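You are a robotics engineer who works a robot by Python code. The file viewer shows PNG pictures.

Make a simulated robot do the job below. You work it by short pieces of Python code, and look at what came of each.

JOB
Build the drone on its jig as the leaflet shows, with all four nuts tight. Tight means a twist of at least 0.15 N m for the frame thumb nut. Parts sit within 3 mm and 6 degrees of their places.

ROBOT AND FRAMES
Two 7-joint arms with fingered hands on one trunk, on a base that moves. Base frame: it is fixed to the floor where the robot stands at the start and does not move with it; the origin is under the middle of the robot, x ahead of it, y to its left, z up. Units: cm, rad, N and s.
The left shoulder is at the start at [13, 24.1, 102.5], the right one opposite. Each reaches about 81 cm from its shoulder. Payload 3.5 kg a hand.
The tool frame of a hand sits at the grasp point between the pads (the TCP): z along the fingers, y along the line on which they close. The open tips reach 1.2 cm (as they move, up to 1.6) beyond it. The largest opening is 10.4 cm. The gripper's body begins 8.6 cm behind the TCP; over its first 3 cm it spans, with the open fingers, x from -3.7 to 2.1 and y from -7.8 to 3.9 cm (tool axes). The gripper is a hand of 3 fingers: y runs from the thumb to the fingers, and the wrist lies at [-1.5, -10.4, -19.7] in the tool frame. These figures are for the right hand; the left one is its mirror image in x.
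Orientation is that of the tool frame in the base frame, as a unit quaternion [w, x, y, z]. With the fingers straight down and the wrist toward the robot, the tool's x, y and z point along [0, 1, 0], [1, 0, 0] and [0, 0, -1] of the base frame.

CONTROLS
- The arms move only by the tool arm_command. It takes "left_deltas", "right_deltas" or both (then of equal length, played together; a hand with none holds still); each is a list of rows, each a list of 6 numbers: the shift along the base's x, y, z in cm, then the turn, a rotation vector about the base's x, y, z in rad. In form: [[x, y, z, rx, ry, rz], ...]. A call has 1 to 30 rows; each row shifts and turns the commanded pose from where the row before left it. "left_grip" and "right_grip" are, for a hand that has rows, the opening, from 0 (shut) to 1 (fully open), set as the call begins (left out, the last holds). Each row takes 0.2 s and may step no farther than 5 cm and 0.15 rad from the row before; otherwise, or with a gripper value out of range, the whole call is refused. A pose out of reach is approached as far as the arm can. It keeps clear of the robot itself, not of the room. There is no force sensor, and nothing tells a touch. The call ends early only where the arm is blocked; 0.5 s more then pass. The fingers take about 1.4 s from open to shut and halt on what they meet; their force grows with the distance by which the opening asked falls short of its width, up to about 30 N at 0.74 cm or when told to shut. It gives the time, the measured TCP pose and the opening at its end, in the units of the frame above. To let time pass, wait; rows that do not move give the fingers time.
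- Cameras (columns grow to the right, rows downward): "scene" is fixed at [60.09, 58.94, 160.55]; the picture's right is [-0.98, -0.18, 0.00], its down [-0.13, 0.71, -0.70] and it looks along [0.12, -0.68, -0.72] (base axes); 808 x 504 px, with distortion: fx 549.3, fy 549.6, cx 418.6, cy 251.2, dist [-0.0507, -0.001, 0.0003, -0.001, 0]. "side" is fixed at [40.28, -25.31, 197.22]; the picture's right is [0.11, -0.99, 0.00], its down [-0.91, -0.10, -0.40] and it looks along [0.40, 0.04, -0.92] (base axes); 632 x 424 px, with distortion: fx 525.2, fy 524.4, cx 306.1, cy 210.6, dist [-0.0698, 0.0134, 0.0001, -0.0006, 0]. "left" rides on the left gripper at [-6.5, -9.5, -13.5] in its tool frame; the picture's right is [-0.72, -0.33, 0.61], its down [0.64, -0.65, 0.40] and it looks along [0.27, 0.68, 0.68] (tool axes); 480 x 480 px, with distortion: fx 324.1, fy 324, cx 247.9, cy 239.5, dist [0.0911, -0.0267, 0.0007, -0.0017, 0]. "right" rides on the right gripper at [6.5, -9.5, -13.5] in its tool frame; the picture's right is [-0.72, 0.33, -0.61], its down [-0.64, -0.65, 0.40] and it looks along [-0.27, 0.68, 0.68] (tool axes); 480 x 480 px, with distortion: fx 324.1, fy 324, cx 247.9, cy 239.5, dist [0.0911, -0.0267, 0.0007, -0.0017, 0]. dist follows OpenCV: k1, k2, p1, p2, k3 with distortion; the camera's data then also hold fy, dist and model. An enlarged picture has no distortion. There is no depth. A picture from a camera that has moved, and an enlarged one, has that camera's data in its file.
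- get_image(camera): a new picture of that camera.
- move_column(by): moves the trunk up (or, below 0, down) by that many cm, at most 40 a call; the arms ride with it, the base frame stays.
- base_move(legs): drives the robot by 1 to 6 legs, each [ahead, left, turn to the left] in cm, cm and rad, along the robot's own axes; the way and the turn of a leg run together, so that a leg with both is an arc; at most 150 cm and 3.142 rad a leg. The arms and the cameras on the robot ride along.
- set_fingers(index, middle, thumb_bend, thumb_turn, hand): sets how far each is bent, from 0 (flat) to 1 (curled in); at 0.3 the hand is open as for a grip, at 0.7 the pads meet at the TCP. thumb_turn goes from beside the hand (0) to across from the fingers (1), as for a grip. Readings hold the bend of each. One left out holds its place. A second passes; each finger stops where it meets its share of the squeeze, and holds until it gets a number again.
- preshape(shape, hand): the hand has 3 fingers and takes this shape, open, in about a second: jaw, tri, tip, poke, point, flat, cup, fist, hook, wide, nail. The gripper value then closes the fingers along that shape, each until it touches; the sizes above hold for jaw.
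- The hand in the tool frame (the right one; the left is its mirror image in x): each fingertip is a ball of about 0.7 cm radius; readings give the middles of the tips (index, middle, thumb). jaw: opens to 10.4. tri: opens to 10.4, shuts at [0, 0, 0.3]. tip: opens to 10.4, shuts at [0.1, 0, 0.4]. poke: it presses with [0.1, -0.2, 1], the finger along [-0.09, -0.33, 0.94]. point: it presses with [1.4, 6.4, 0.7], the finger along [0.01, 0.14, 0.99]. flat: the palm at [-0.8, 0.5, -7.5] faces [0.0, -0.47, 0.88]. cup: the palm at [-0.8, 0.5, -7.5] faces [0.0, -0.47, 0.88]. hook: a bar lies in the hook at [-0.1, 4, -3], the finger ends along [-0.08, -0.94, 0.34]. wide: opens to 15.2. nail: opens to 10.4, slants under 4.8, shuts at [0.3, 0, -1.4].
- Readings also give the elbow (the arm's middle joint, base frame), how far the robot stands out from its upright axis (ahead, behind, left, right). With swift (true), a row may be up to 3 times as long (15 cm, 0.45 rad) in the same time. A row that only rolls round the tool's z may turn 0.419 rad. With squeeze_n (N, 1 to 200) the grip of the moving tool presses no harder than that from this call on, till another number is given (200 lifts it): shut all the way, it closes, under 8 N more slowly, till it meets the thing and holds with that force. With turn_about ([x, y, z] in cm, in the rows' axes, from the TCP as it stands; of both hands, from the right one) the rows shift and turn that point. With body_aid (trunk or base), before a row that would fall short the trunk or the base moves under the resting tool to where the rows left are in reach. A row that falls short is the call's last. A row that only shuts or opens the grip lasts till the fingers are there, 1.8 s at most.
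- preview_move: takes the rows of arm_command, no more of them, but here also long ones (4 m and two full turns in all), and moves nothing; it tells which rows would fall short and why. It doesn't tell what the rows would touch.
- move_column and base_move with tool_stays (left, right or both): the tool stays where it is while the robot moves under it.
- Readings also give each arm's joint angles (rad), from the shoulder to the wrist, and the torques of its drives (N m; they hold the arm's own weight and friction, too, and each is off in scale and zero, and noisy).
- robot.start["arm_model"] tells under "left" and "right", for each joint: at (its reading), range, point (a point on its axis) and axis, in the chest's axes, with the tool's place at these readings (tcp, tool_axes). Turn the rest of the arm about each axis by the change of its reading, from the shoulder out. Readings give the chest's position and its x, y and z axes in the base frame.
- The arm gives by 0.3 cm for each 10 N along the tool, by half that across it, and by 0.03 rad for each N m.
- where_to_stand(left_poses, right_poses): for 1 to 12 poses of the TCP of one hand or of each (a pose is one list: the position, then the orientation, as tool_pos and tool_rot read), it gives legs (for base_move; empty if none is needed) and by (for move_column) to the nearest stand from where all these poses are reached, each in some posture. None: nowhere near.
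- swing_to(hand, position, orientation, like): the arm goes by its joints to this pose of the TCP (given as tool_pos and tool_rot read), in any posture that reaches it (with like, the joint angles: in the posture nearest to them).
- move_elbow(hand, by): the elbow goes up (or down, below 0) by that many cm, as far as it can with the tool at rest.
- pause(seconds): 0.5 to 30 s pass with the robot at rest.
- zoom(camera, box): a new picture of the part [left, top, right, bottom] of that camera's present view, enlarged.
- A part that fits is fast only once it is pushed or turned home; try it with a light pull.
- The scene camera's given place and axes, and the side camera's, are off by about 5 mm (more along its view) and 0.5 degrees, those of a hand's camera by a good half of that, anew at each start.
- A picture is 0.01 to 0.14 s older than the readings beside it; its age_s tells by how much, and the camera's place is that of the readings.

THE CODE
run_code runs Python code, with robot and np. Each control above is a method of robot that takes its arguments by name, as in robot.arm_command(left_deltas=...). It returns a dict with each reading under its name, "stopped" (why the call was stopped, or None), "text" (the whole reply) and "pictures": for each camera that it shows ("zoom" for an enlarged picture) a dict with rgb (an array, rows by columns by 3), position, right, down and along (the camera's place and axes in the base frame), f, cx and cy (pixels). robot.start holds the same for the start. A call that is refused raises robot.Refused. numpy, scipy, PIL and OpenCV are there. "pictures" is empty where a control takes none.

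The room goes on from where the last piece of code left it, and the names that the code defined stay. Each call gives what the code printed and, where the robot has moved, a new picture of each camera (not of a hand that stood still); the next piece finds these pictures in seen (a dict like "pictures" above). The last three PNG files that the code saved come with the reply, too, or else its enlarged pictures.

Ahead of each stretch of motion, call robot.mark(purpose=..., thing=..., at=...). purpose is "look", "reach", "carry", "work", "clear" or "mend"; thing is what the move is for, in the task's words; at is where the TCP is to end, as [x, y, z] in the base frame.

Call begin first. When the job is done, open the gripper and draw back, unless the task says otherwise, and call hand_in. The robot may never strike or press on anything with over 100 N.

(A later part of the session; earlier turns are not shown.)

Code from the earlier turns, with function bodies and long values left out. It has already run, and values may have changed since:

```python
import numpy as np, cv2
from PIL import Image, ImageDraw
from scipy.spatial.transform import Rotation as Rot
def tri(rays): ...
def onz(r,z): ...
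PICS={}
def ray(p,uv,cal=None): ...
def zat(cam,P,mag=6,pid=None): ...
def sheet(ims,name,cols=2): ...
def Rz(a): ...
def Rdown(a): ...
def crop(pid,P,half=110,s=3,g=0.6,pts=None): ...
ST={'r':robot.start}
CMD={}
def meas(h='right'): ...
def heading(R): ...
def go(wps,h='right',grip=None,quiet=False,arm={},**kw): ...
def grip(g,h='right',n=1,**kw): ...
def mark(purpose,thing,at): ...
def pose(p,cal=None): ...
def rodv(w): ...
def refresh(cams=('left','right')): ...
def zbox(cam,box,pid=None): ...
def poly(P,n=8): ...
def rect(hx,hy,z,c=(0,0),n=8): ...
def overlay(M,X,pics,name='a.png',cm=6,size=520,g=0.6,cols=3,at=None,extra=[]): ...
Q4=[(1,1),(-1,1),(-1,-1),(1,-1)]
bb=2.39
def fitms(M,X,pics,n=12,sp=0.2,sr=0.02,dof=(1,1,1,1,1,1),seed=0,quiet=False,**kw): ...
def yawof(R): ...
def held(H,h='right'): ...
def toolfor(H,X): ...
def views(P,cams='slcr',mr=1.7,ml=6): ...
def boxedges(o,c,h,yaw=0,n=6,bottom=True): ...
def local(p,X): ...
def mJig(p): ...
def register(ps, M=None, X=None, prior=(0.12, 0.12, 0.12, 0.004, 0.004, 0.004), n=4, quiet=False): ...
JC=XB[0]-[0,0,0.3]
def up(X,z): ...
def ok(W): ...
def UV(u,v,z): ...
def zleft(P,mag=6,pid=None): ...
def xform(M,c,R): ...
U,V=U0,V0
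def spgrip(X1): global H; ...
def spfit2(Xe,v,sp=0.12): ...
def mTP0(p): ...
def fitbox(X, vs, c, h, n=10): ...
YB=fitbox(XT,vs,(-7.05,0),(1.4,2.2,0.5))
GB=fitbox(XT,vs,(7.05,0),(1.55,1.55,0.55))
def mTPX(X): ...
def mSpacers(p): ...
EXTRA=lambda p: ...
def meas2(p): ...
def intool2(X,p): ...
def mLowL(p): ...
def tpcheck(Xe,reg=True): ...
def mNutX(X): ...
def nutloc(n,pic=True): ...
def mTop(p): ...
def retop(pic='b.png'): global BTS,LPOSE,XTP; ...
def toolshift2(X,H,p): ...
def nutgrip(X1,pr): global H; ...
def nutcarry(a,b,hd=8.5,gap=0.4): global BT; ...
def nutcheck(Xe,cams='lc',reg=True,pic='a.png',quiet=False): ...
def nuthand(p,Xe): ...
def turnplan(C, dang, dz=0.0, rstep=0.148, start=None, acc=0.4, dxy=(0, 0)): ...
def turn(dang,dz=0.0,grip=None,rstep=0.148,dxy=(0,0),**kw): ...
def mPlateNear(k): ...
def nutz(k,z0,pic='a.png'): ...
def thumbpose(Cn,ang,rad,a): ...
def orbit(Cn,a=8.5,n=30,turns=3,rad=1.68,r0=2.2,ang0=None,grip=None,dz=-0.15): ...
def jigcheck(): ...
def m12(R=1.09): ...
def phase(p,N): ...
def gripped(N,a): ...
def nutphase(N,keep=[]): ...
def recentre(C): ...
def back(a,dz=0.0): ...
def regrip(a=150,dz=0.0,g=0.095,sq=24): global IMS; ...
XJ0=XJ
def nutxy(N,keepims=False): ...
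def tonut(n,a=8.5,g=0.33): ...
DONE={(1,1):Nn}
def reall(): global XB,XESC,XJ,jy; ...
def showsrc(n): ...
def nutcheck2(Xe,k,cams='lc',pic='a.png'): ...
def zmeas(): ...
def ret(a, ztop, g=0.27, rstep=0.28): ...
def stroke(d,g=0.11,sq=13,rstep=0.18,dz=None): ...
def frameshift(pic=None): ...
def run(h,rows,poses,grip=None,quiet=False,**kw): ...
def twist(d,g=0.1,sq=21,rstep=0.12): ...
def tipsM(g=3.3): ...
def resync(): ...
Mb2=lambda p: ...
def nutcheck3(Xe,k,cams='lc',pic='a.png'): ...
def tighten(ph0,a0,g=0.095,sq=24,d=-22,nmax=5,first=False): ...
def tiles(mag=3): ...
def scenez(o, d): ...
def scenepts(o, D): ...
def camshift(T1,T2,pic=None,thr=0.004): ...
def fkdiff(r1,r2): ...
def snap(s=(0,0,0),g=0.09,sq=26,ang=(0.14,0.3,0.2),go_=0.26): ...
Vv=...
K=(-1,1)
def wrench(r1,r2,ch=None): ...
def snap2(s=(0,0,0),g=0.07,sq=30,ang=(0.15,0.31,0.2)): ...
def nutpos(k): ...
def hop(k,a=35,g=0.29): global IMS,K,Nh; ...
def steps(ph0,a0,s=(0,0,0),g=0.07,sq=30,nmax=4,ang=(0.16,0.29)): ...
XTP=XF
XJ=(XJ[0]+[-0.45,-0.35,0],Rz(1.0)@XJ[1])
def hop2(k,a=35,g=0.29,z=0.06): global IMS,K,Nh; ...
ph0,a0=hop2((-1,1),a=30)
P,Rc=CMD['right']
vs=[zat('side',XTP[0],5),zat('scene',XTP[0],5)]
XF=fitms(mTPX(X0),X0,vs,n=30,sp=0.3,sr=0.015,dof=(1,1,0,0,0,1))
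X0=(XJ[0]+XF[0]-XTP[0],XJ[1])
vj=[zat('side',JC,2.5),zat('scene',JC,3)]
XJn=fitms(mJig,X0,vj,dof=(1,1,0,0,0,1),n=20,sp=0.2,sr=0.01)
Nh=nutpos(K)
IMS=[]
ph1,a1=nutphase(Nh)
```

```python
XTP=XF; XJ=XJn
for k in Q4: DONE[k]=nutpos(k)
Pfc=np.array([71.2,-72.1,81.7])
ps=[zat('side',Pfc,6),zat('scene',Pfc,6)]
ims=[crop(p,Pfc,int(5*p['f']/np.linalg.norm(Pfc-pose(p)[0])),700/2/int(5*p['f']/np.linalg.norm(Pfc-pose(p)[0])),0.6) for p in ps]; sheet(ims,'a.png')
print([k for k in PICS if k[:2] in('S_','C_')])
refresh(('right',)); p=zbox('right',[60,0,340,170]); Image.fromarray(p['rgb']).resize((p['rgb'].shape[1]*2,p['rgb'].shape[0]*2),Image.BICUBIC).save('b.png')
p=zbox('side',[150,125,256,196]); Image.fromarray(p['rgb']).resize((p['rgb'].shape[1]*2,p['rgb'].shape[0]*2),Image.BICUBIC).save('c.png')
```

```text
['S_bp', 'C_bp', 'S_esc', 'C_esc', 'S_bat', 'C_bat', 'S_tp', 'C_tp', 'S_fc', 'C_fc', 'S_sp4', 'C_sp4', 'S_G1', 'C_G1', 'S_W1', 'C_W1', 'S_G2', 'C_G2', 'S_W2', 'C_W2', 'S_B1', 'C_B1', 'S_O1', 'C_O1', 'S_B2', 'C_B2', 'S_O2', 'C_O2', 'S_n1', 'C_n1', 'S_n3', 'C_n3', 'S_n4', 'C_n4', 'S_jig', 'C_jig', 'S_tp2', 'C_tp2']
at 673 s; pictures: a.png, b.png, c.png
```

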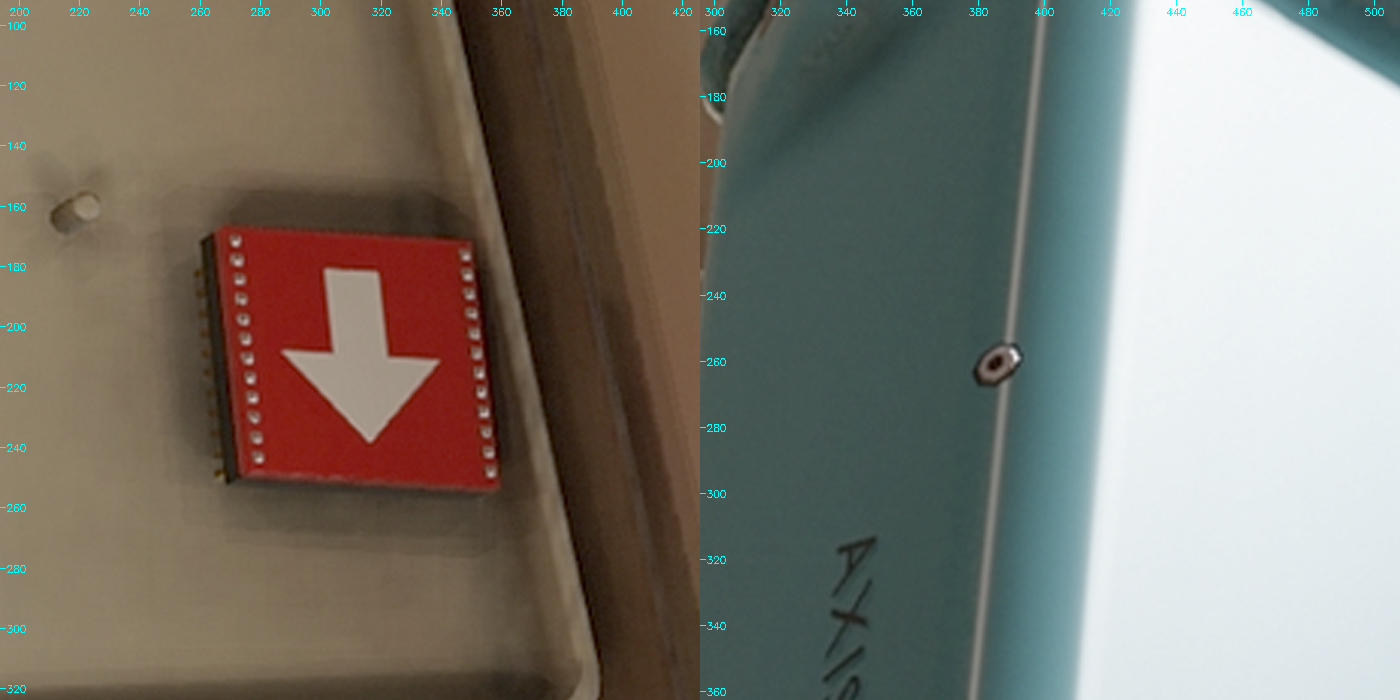

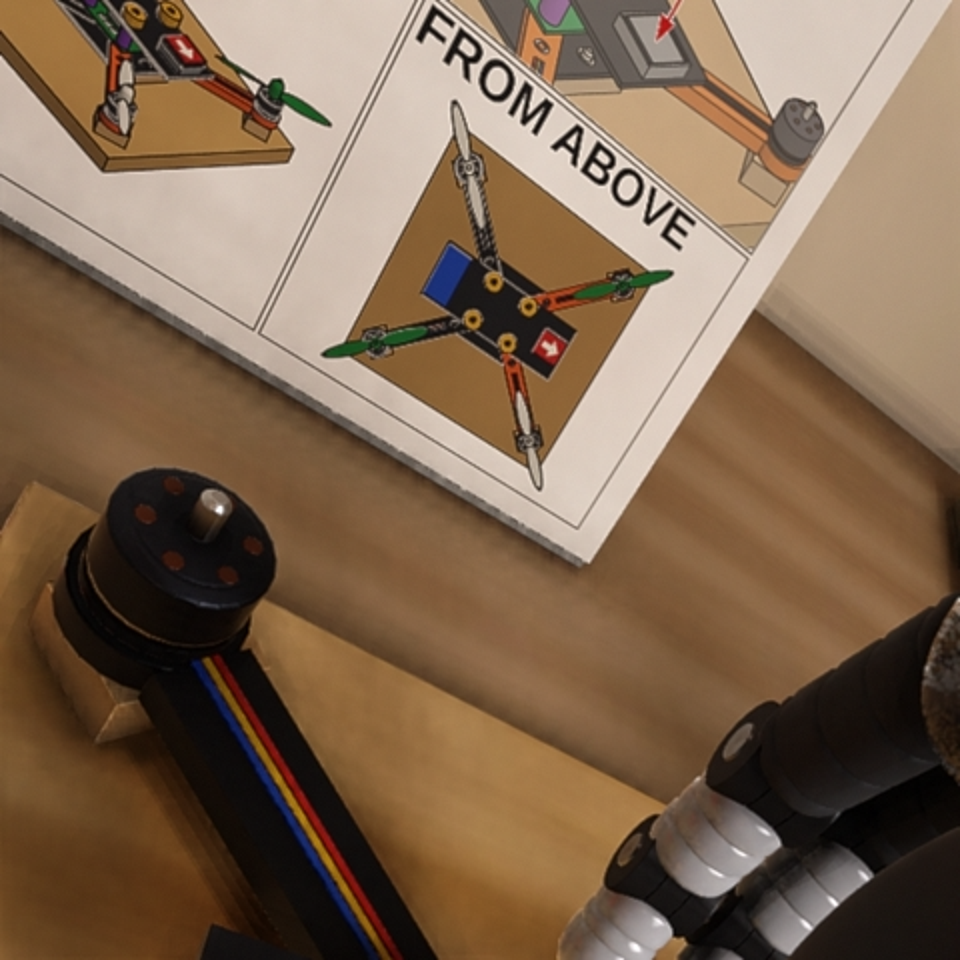

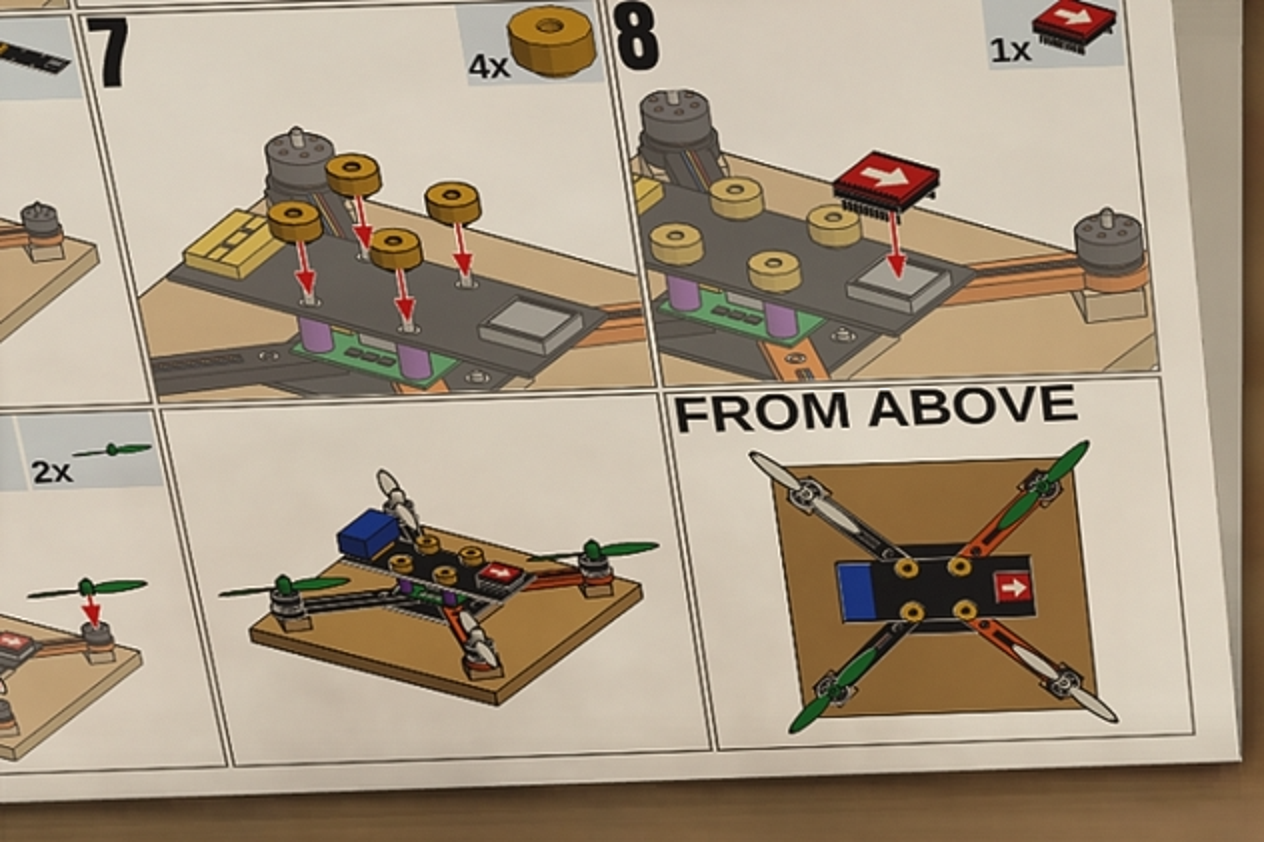

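```python
print(GB,YB)
Xfc=(Pfc,Rz(184))
Xfc=fitms(rect(1.65,1.65,0,n=12),Xfc,['S_fc','C_fc'] if False else [PICS['S_fc'],PICS['C_fc']],dof=(1,1,1,0,0,1),n=20,sp=0.2,sr=0.03)
overlay(rect(1.65,1.65,0),Xfc,['S_fc','C_fc'],cm=3.5,size=800);
```

```text
[ 7.019 -0.02   1.6    1.609  0.396] [-7.179  0.006  1.287  2.229  0.384]
fit [ 71.13  -72.13   81.731] yaw -177.01 z [0. 0. 1.] inl [(48, 48), (36, 36)] sd [0.012 0.021 0.032 0.009]
at 673 s; pictures: a.png
```

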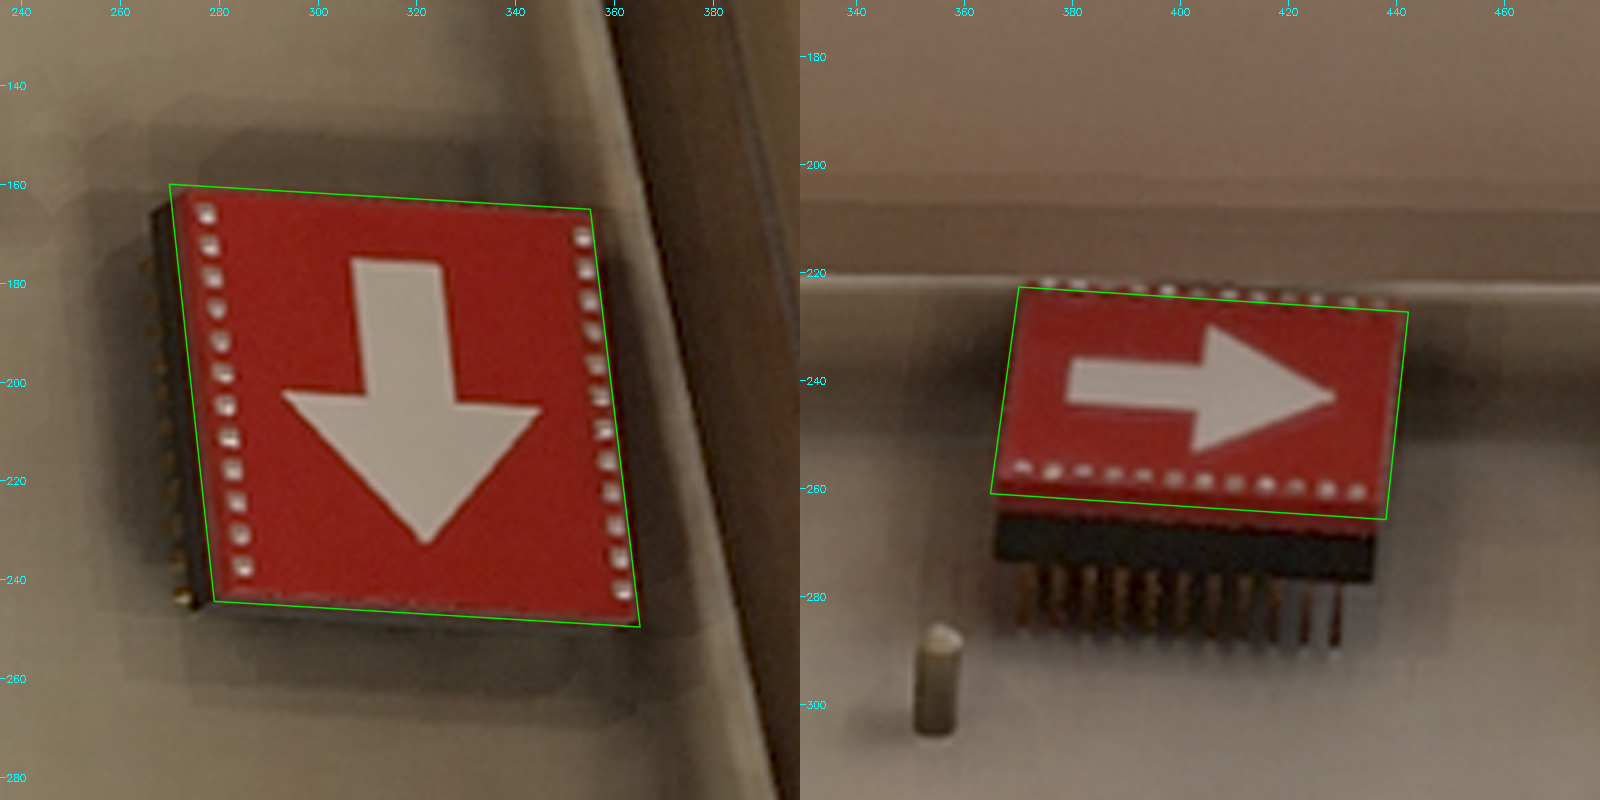

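```python
pS,pC=PICS['S_fc'],PICS['C_fc']
# crop scale: convert from picture ticks
def uvS(x,y): return (240+(x-21)/4.94,140+(y-86)/4.94)
def uvC(x,y): return (340+(x-856)/5.4,180+(y-57)/5.4)
AS=[(351,258),(441,264),(455,402),(543,408),(427,545),(281,390),(367,396)]
AC=[(1065,402),(1071,358),(1203,364),(1209,323),(1337,397),(1192,455),(1197,410)]
pts=[]
for s_,c_ in zip([0,1,2,3,4,5,6],[0,1,2,3,4,5,6]):
    Pt,e=tri([ray(pS,uvS(*AS[s_])),ray(pC,uvC(*AC[c_]))]); pts.append(Pt); print(Pt,np.round(e,2))
pts=np.array(pts); zt=pts[:,2].mean()
cs=np.array([onz(ray(pS,uvS(*q)),zt) for q in [(186,189),(594,214),(640,621),(230,593)]]); c=cs.mean(0); print(zt,c,np.linalg.norm(cs-np.roll(cs,1,0),axis=1))
Xfc=(c,Rz(183)); print(np.array([Xfc[1].T@(onz(ray(pS,uvS(*q)),zt)-c) for q in AS]))
```

```text
[ 72.228 -71.755  81.839] [0. 0.]
[ 72.262 -72.458  81.838] [0. 0.]
[ 71.152 -72.481  81.884] [0. 0.]
[ 71.184 -73.171  81.867] [0. 0.]
[ 69.992 -72.204  81.858] [0. 0.]
[ 71.098 -71.152  81.819] [0.01 0.01]
[ 71.127 -71.811  81.848] [0. 0.]
81.8506346330073 [ 71.114 -72.161  81.851] [3.192 3.193 3.212 3.171]
[[-1.129 -0.353 -0.   ]
 [-1.124  0.35  -0.   ]
 [-0.029  0.336  0.   ]
 [-0.023  1.02   0.   ]
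 [ 1.117 -0.011  0.   ]
 [-0.042 -1.018  0.   ]
 [-0.035 -0.349  0.   ]]
at 673 s; pictures: none, as the robot has not moved
```

```python
ARW=[(-1.12,-0.35),(-1.12,0.35),(-0.03,0.35),(-0.03,1.02),(1.12,0),(-0.03,-1.02),(-0.03,-0.35)]
def mFC(X,hb=0.78):
    def f(p): return poly([(x,y,0) for x,y in ARW],5)+boxedges(local(p,X),(0,0,-hb/2),(1.6,1.6,hb/2),0,12)
    return f
Xfc=fitms(mFC(Xfc),Xfc,[pS,pC],dof=(1,1,1,0,0,1),n=10,sp=0.05,sr=0.01,rng=(0.1,0.06,0.04))
overlay(mFC(Xfc),Xfc,[pS,pC],cm=3.5,size=700)
print('u,v',Xfc[0]@U,Xfc[0]@V)
for q in [(668,210),(770,610)]: r_=onz(ray(pS,uvS(*q)),81.5); print('rim',r_@U,r_@V)
TILT=17
def Rtilt(a,t): return Rdown(a)@Rot.from_euler('y',-t,degrees=True).as_matrix()
Rg=Rtilt(yawof(Xfc[1])+180,TILT)
# the point between the tips (tool) goes to the middle of the slab
HP=np.array([-0.2,0.0,0.33]); Pg=Xfc[0]+[0,0,-0.36]-Rg@HP+np.array([0.1,-0.1,0.1]); print(Pg,(Pg+Rg@[-1.5,-10.4,-19.7])@U)
P,Rc=CMD['right']; d=(Pg-P)*[1,1,0]; L=np.linalg.norm(d); d/=L
W=[(P+[0,0,3.2],None),(P+14*d+[0,0,3.4]+2*Vv,Rtilt(-5,4)),(P+0.65*L*d+[0,0,1.5]+4*Vv,Rtilt(0,TILT)),(Pg-2.0*d+[0,0,5.0],Rg),(Pg+[0,0,2.4]-0.3*d,Rg)]; ok(W+[(Pg,Rg)])
```

```text
fit [ 71.121 -72.154  81.842] yaw -177.27 z [0. 0. 1.] inl [(97, 107), (96, 106)] sd [0.007 0.014 0.018 0.006]
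u,v 81.873424057154 59.67522545992607
rim 84.37922321820801 61.1918315271713
rim 84.4938413113349 58.02479578436038
[ 71.208 -71.966  81.839] 76.35178381338548
21 rows: every row is in reach
elbow min z 100 max u 72 end [ 33. -66. 102.] min margins [0.54 0.22 0.54 0.27 1.47 0.26 1.09] q end [ 1.91  2.35 -1.62  1.85  1.25 -0.9  -0.01]
at 673 s; pictures: scene, side, a.png
```

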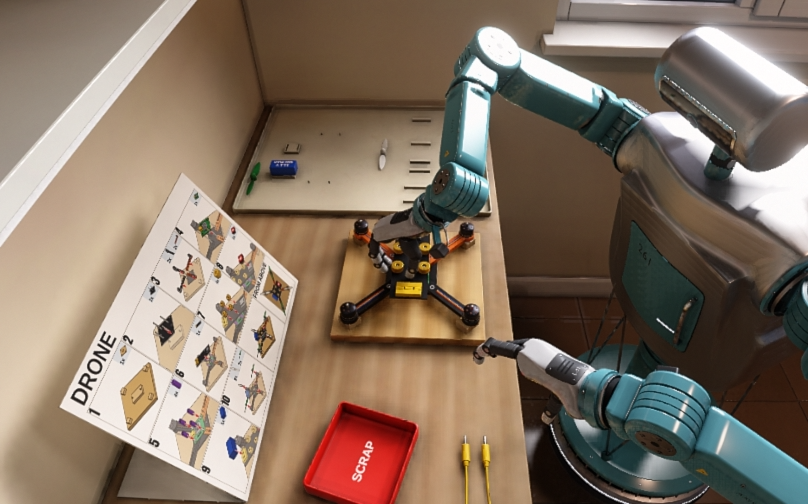

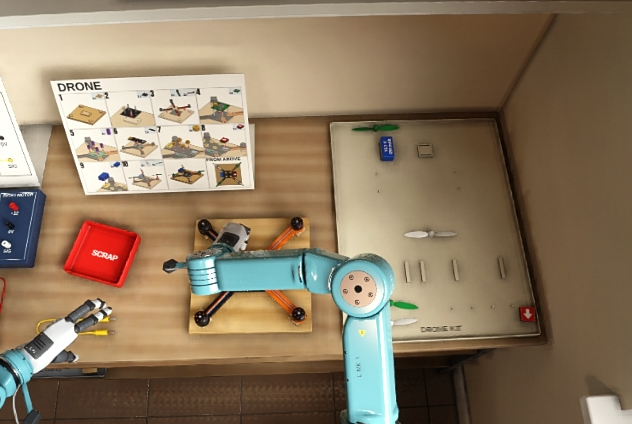

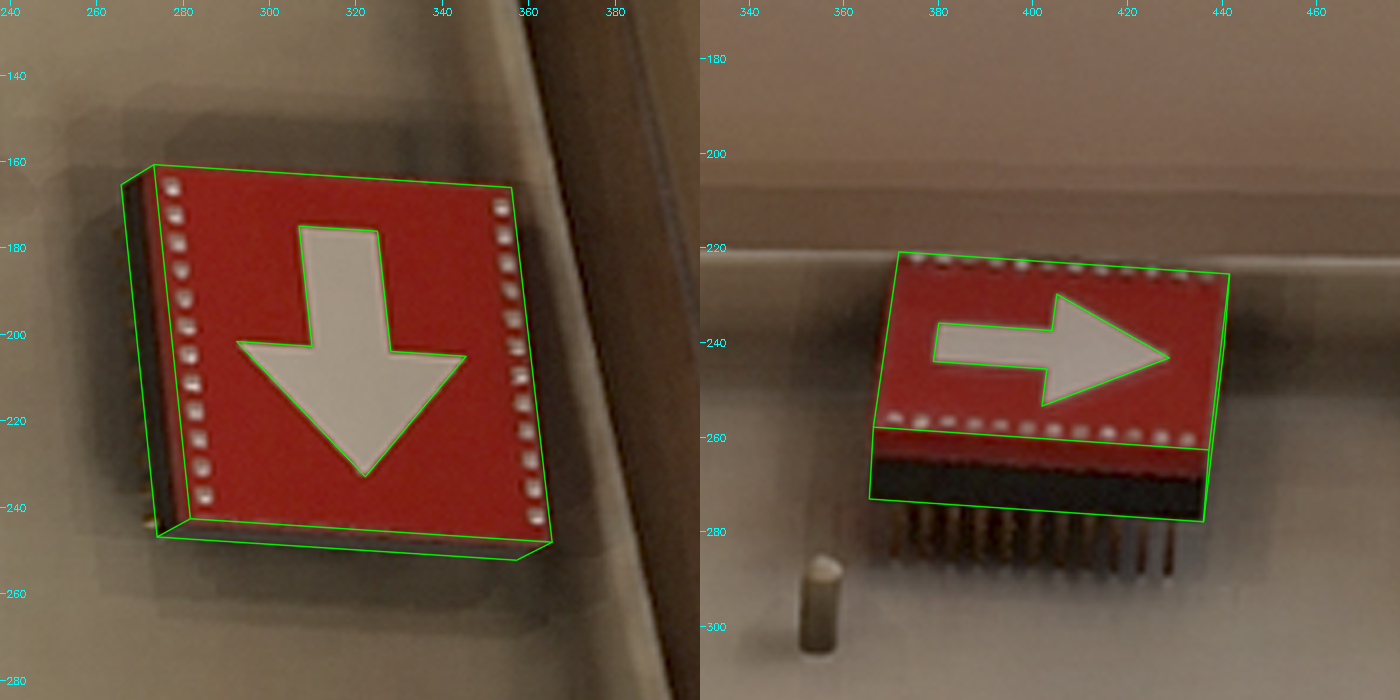

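```python
mark('reach','flight controller',Pg)
go(W,grip=0.42,blend=1.6)
refresh(); vs=views(Xfc[0],'cr',mr=2.2)
X1=fitms(mFC(Xfc),Xfc,vs[1:],dof=(1,1,0,0,0,1),n=20,sp=0.25,sr=0.02); pr=vs[1]; print('in tool',intool2(X1,pr)[0],'off',X1[0]-Xfc[0],yawof(X1[1])-yawof(Xfc[1]))
overlay(mFC(X1),X1,vs,cm=4.5,size=700); print(meas2(pr)[0],heading(meas2(pr)[1]),UV(ST['r']['right_elbow']) if False else np.array(ST['r']['right_elbow'])@U)
```

```text
t 677.0 right [ 71.05 -71.59  84.33] a 0.9 z [ 0.016 -0.291 -0.957] w 4.08 | meas-cmd [-0.18   0.077  0.091] [  1.588 -11.869 -31.549] | elbow [35.83, -64.12, 90.7] q [2.532, 2.361, -1.616, 1.876, 1.019, -1.41, -0.182] 
fit [ 71.153 -72.066  81.842] yaw -177.11 z [0. 0. 1.] inl [(89, 94)] sd [0.008 0.009 0.007]
in tool [ 0.173 -0.12   2.435] off [0.031 0.087 0.   ] 0.1654710357126703
[ 71.241 -71.523  84.224] 0.7929620484368001 68.71170835954007
at 677 s; pictures: scene, right, side, a.png
```

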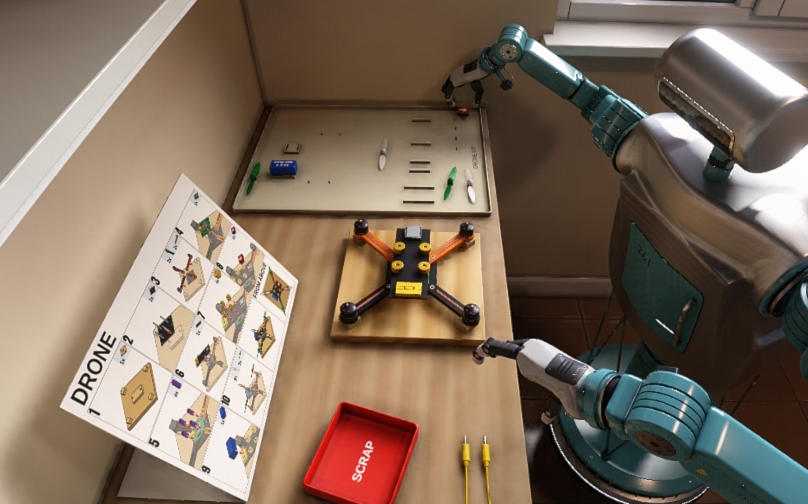

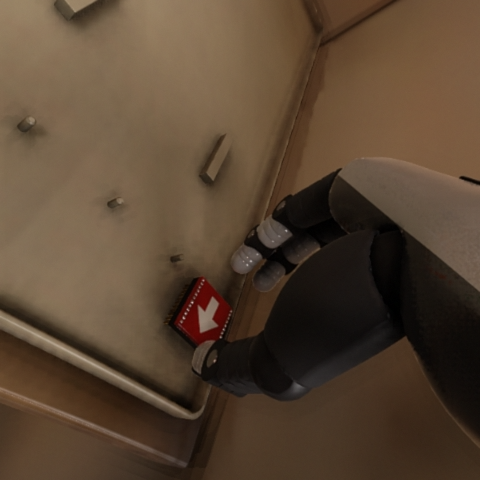

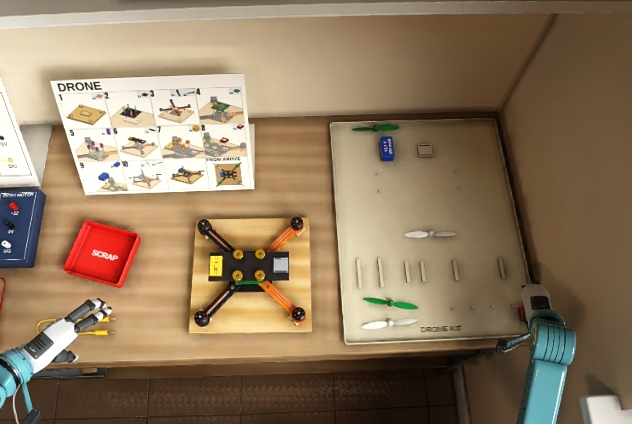

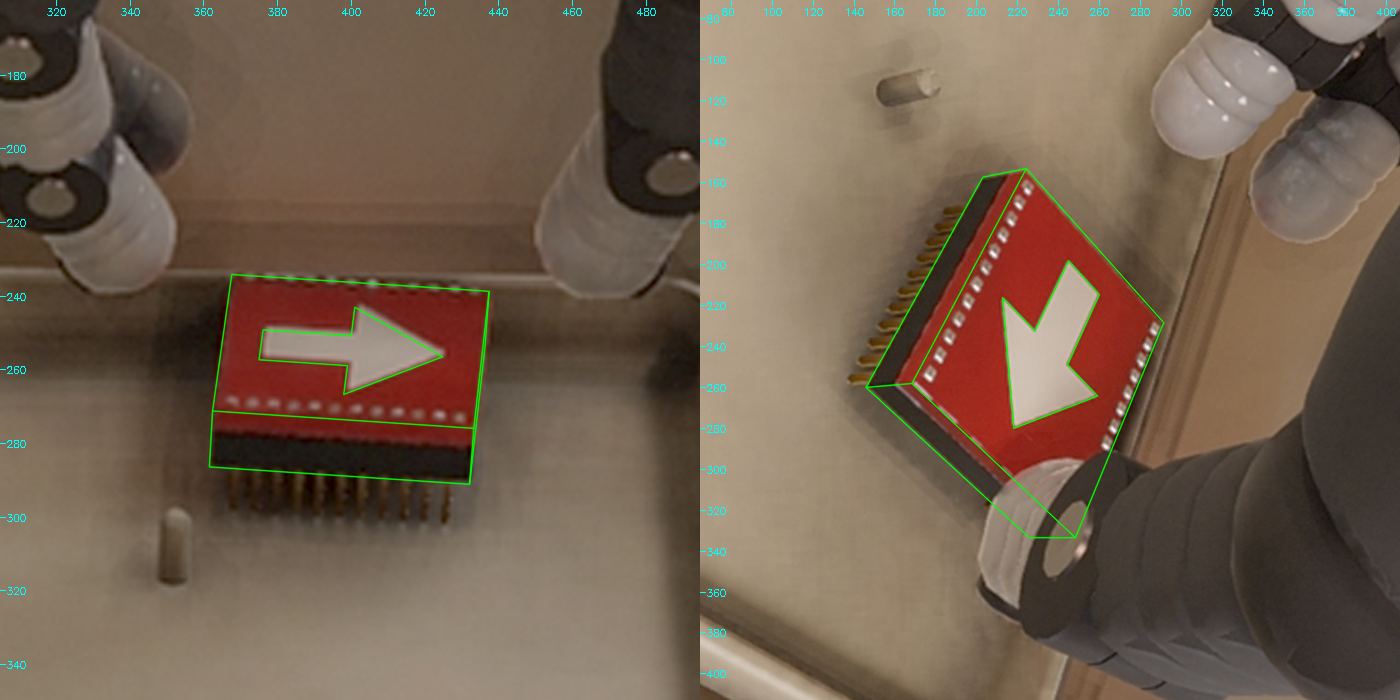

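```python
retop()
def rsync():
    R=meas()[1]; CMD['right']=(CMD['right'][0],R)
P,Rc=CMD['right']; Rm=meas()[1]; yawerr=Rot.from_matrix(Rm@Rc.T).as_rotvec()[2]; CMD['right']=(P,rodv(np.array([0,0,yawerr]))@Rc)
Rg=Rtilt(yawof(X1[1])+180,TILT); c,R=meas2(pr); c=0.5*(c+meas()[0])*[0,0,1]+c*[1,1,0]
Pg=P+(X1[0]+[0,0,-0.36]-Rg@HP+[0,0,0.08])-c; print(Pg)
go([(Pg,Rg)],step=2)
r=grip(0.27,squeeze_n=10)
refresh(); vs=views(X1[0],'cr',mr=2.5)
X2=fitms(mFC(X1),X1,vs[1:],dof=(1,1,0,1,1,1),n=14,sp=0.12,sr=0.02); H=intool2(X2,vs[1]); print('in tool',H[0]); overlay(mFC(X2),X2,vs,name='a.png',cm=3.5,size=700);
```

```text
fit [73.757 -9.212 87.093] yaw -82.61 z [-0.003 -0.002  1.   ] inl [(136, 167), (143, 171)] sd [0.006 0.007 0.013 0.002 0.005 0.001]
reg left [-0.236  0.151  0.089] [ 1.631 -5.127  4.778] score 0.133
[ 71.127 -71.922  81.781]
t 678.0 right [ 70.96 -71.84  81.81] a 3.2 z [ 0.025 -0.293 -0.956] w 4.08 | meas-cmd [-0.167  0.082  0.029] [-1.269 -8.876  5.141] | elbow [34.77, -63.6, 89.7] q [2.564, 2.405, -1.684, 1.855, 1.011, -1.344, -0.255] 
t 679.1 right [ 71.01 -71.8   81.8 ] a 3.2 z [ 0.025 -0.293 -0.956] w 2.92 | meas-cmd [-0.117  0.122  0.019] [-1.269 -8.876  5.141] | elbow [35.07, -63.76, 89.71] q [2.564, 2.405, -1.686, 1.855, 1.009, -1.344, -0.253] 
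  tips [[0.57, 2.18, 0.4], [-1.09, 2.14, 0.42], [0.0, -2.11, 0.31]] [0.59, 0.59, 0.59, 1.0]
fit [ 71.252 -72.252  81.842] yaw -178.54 z [-0.005 -0.     1.   ] inl [(86, 97)] sd [0.009 0.008 0.008 0.008 0.008]
in tool [-0.375  0.133  0.096]
at 679 s; pictures: scene, right, side, b.png, a.png
```

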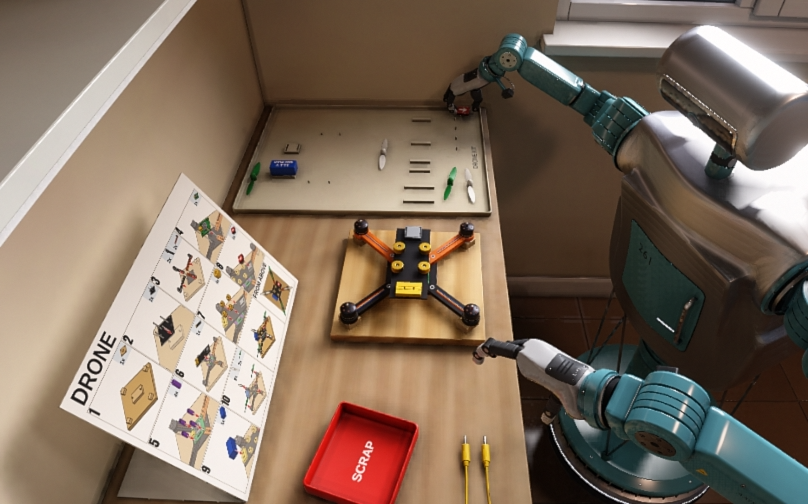

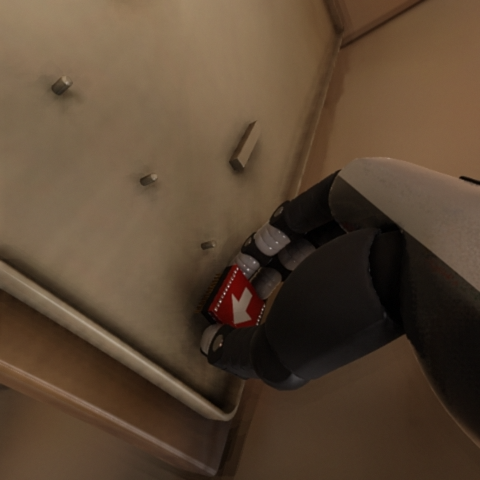

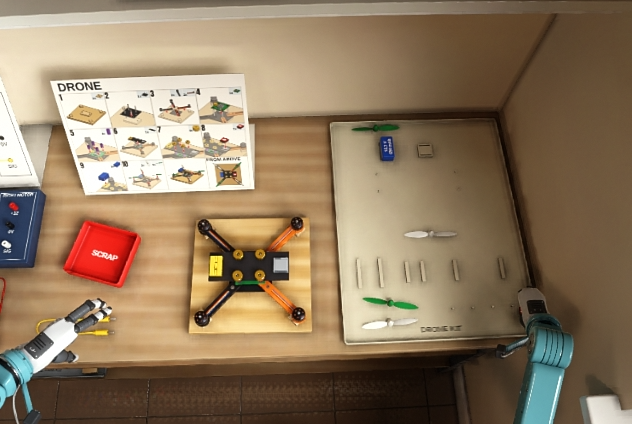

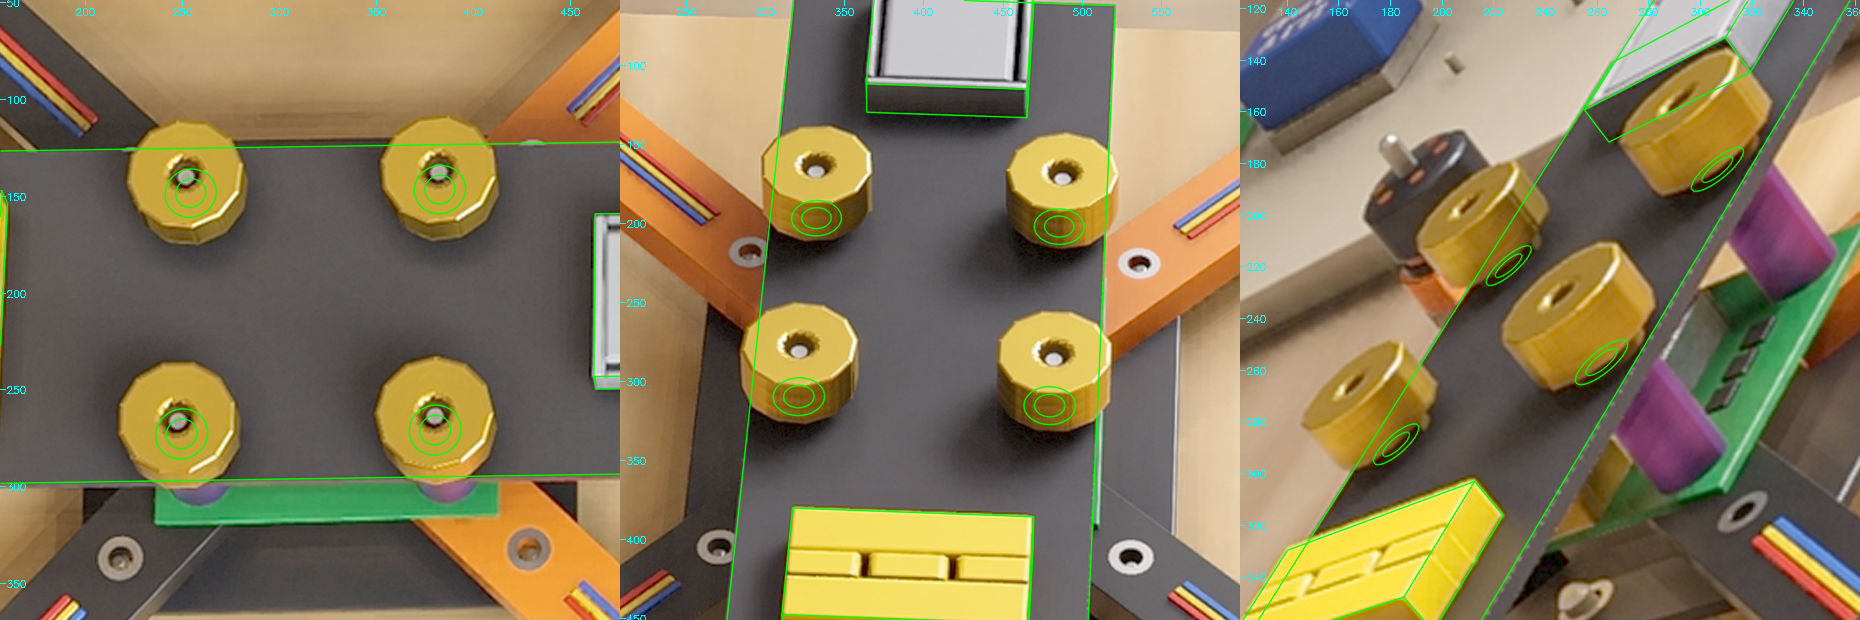

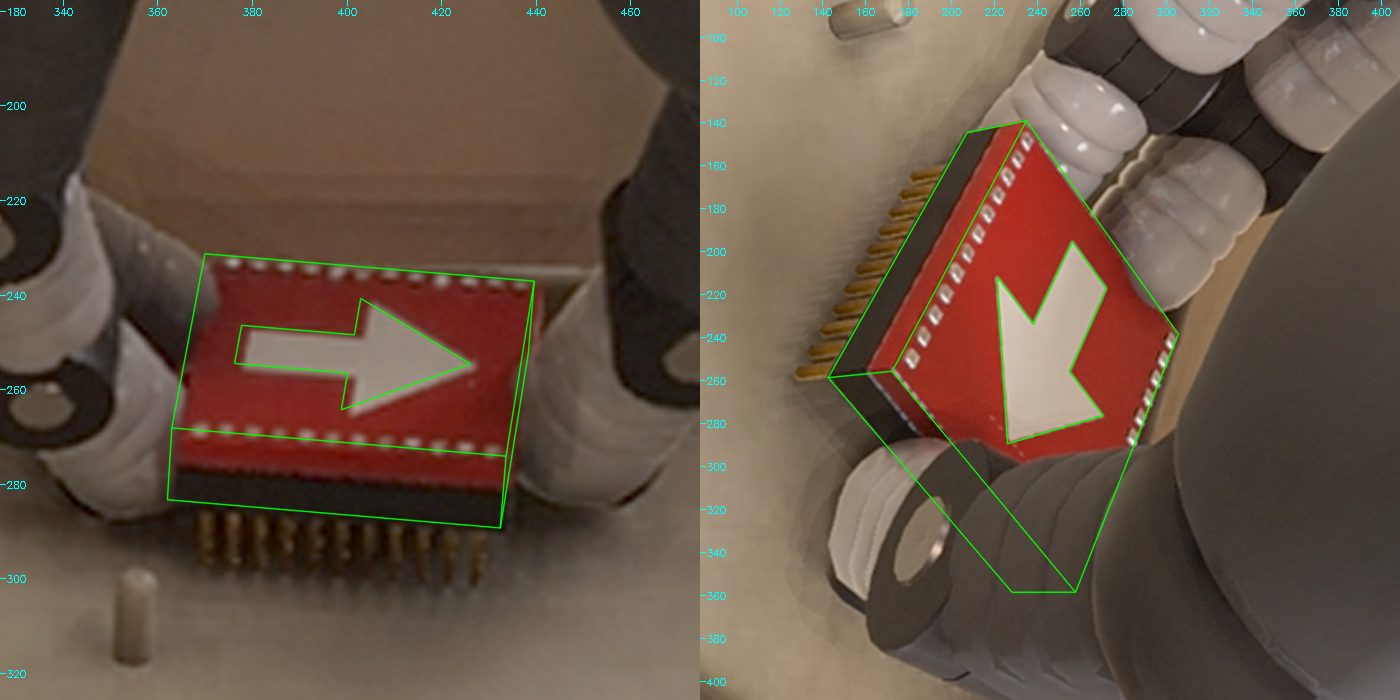

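```python
XS=(XTP[0]+XTP[1]@[GB[0],GB[1],2*GB[4]],Rz(yawof(XTP[1]))); print(XS[0])
Xt=up(XS,1.51+0.4); Pt,Rt=toolfor(H,Xt); Pt=Pt+[0.05,-0.08,0.08]; print(Pt,heading(Rt),Rt[:,2])
P,Rc=CMD['right']; d=(P-Pt)*[1,1,0]; L=np.linalg.norm(d); d/=L
W=[(P+[0,0,3.5]-0.3*d,None),(P-0.3*L*d+3*Vv+[0,0,8],Rz(15)@Rc),(Pt+12*d+[0,0,2.2],Rz(-15)@Rt),(Pt+1.0*d+[0,0,1.3],Rt),(Pt,Rt)]
mark('carry','flight controller',Pt-[0,0,1.1])
if ok(W):
    go(W)
    refresh(); Xe=held(H); v=dict(zip('slcr',views(Xe[0]-[0,0,1],'slcr',mr=2.2,ml=6)))
    overlay(mFC(Xe),Xe,list(v.values()),cm=4,size=700,cols=2,at=Xe[0]-[0,0,1],extra=[(rect(1.6,1.6,0),XS)]);
```

```text
[ 74.637 -16.177  87.874]
[ 74.326 -16.449  89.845] 98.92213330283428 [ 0.289  0.05  -0.956]
20 rows: every row is in reach
elbow min z 91 max u 72 end [ 63. -53. 101.] min margins [0.47 0.19 0.91 0.26 1.14 0.64 2.49] q end [ 1.66  1.19 -1.08  2.    1.63 -1.16 -0.5 ]
t 683.5 right [ 74.12 -16.44  89.62] a 99.3 z [ 0.285  0.059 -0.957] w 2.92 | meas-cmd [-0.206  0.009 -0.225] [7.129 3.657 6.049] | elbow [61.41, -53.63, 107.78] q [2.323, 1.218, -1.901, 1.997, 1.815, -0.881, -0.564]
at 684 s; pictures: scene, right, side, a.png
```

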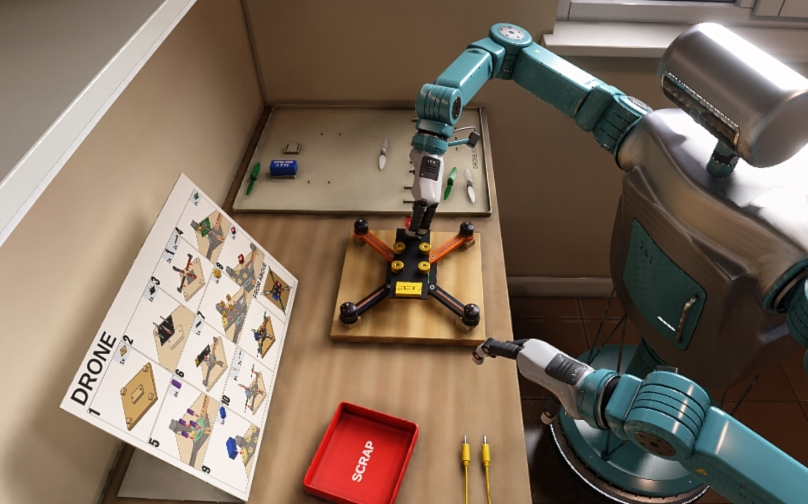

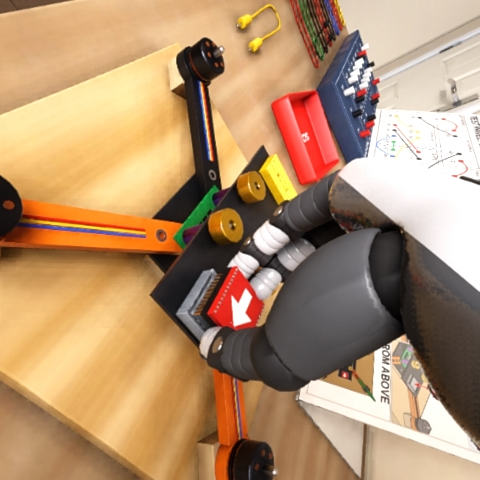

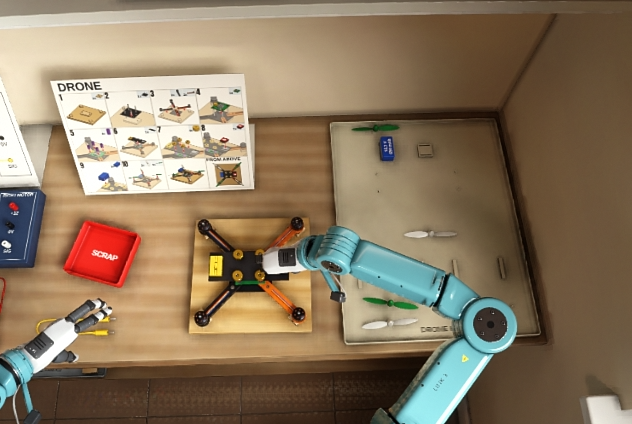

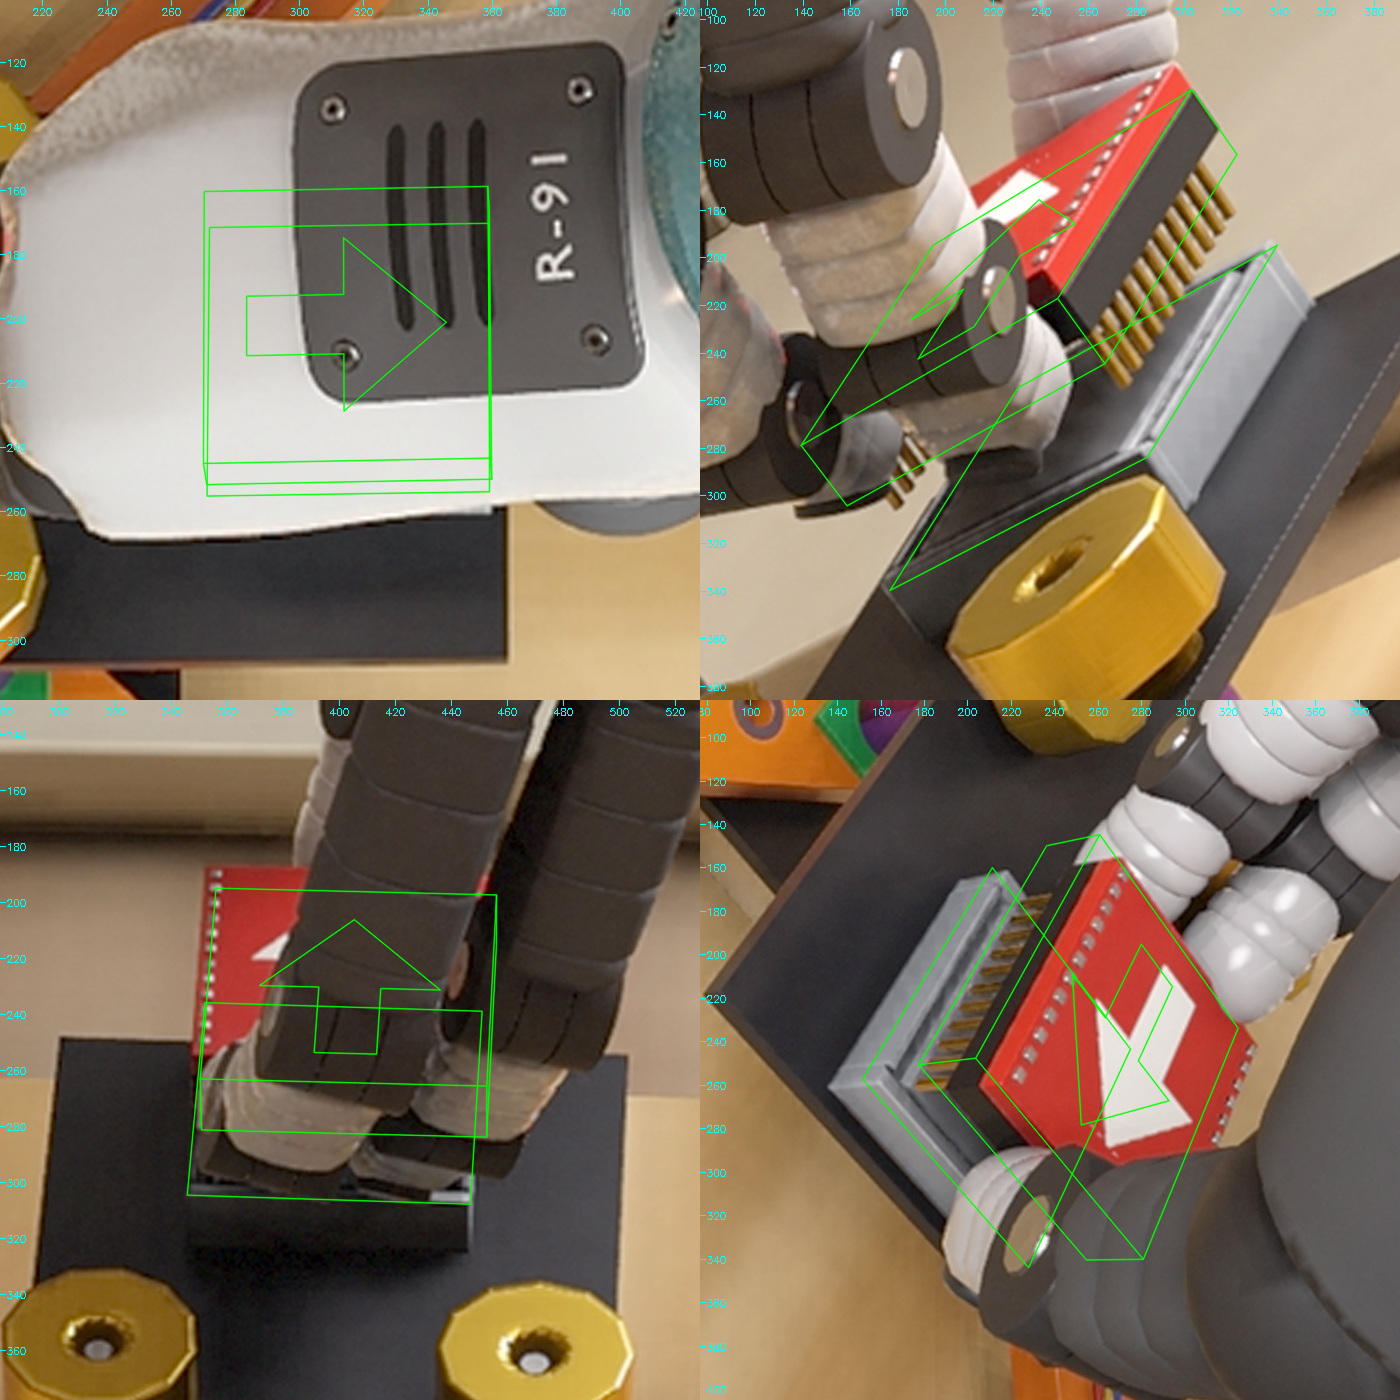

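```python
def mPlateAll(p):
    o=local(p,XTP); M=rect(8.8,3.3,0,n=40)+boxedges(o,(GB[0],GB[1],GB[4]),GB[2:],0,14)+boxedges(o,(YB[0],YB[1],YB[4]),YB[2:],0,8)
    for kk in DONE: M+=xform(mNutX((DONE[kk],np.eye(3)))(p),XTP[1].T@(DONE[kk]-XTP[0]),np.eye(3))
    return M
def refitnuts():
    vs=views(XTP[0],'sc')
    for q in DONE:
        X=(XTP[0]+XTP[1]@[q[0]*bb,q[1]*bb,1.38]+[-0.06,-0.11,0],np.eye(3)); DONE[q]=X[0]
refitnuts()
def fccheck(Xe,pic='a.png'):
    refresh(); C=Xe[0]-[0,0,1]; v=dict(zip('lcr',views(C,'lcr',mr=2.2,ml=6)))
    lb=zleft(XTP[0]+[0,0,0.5],4); register([v['l'],lb],mPlateAll,XTP,prior=(.15,.15,.15,.003,.003,.003),n=8)
    rb=zat('right',XS[0],1.3); register([v['r'],rb],mPlateAll,XTP,prior=(.2,.2,.2,.006,.006,.006),n=14)
    Y=fitms(mFC(Xe),Xe,[v['r']],dof=(1,1,1,0,0,0),n=20,sp=0.2,quiet=True)
    Y=fitms(mFC(Y),Y,[v[c] for c in 'lcr'],n=20,sp=0.1,sr=0.015,rng=(0.15,0.1,0.06,0.04),prior=(.3,.3,.3,.05,.05,.05))
    B=XS[1].T@(Y[0]-1.51*Y[1][:,2]-XS[0]); w=Rot.from_matrix(XS[1].T@Y[1]).as_rotvec(); print('pins - socket (u,v,z)',B,'turn deg',np.degrees(w))
    if pic: overlay(mFC(Y),Y,list(v.values()),name=pic,cm=3.3,size=640,at=Y[0]-[0,0,1.2],extra=[(lambda p:boxedges(local(p,XTP),(GB[0],GB[1],GB[4]),GB[2:],0,14),XTP)])
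    return Y,v
Y,v=fccheck(up(Xe,0.25))
```

```text
reg left [ 0.33  -0.337 -0.267] [ -4.547   2.748 -11.601] score 0.117
reg right [ 0.012  0.301 -0.333] [ 10.736 -16.723  -0.038] score 0.111
fit [ 74.764 -16.001  89.416] yaw -81.76 z [-0.009 -0.017  1.   ] inl [(43, 58), (24, 39), (86, 92)] sd [0.008 0.008 0.006 0.005 0.005 0.006]
pins - socket (u,v,z) [-0.182  0.165  0.032] turn deg [0.621 0.906 0.848]
at 684 s; pictures: a.png
```

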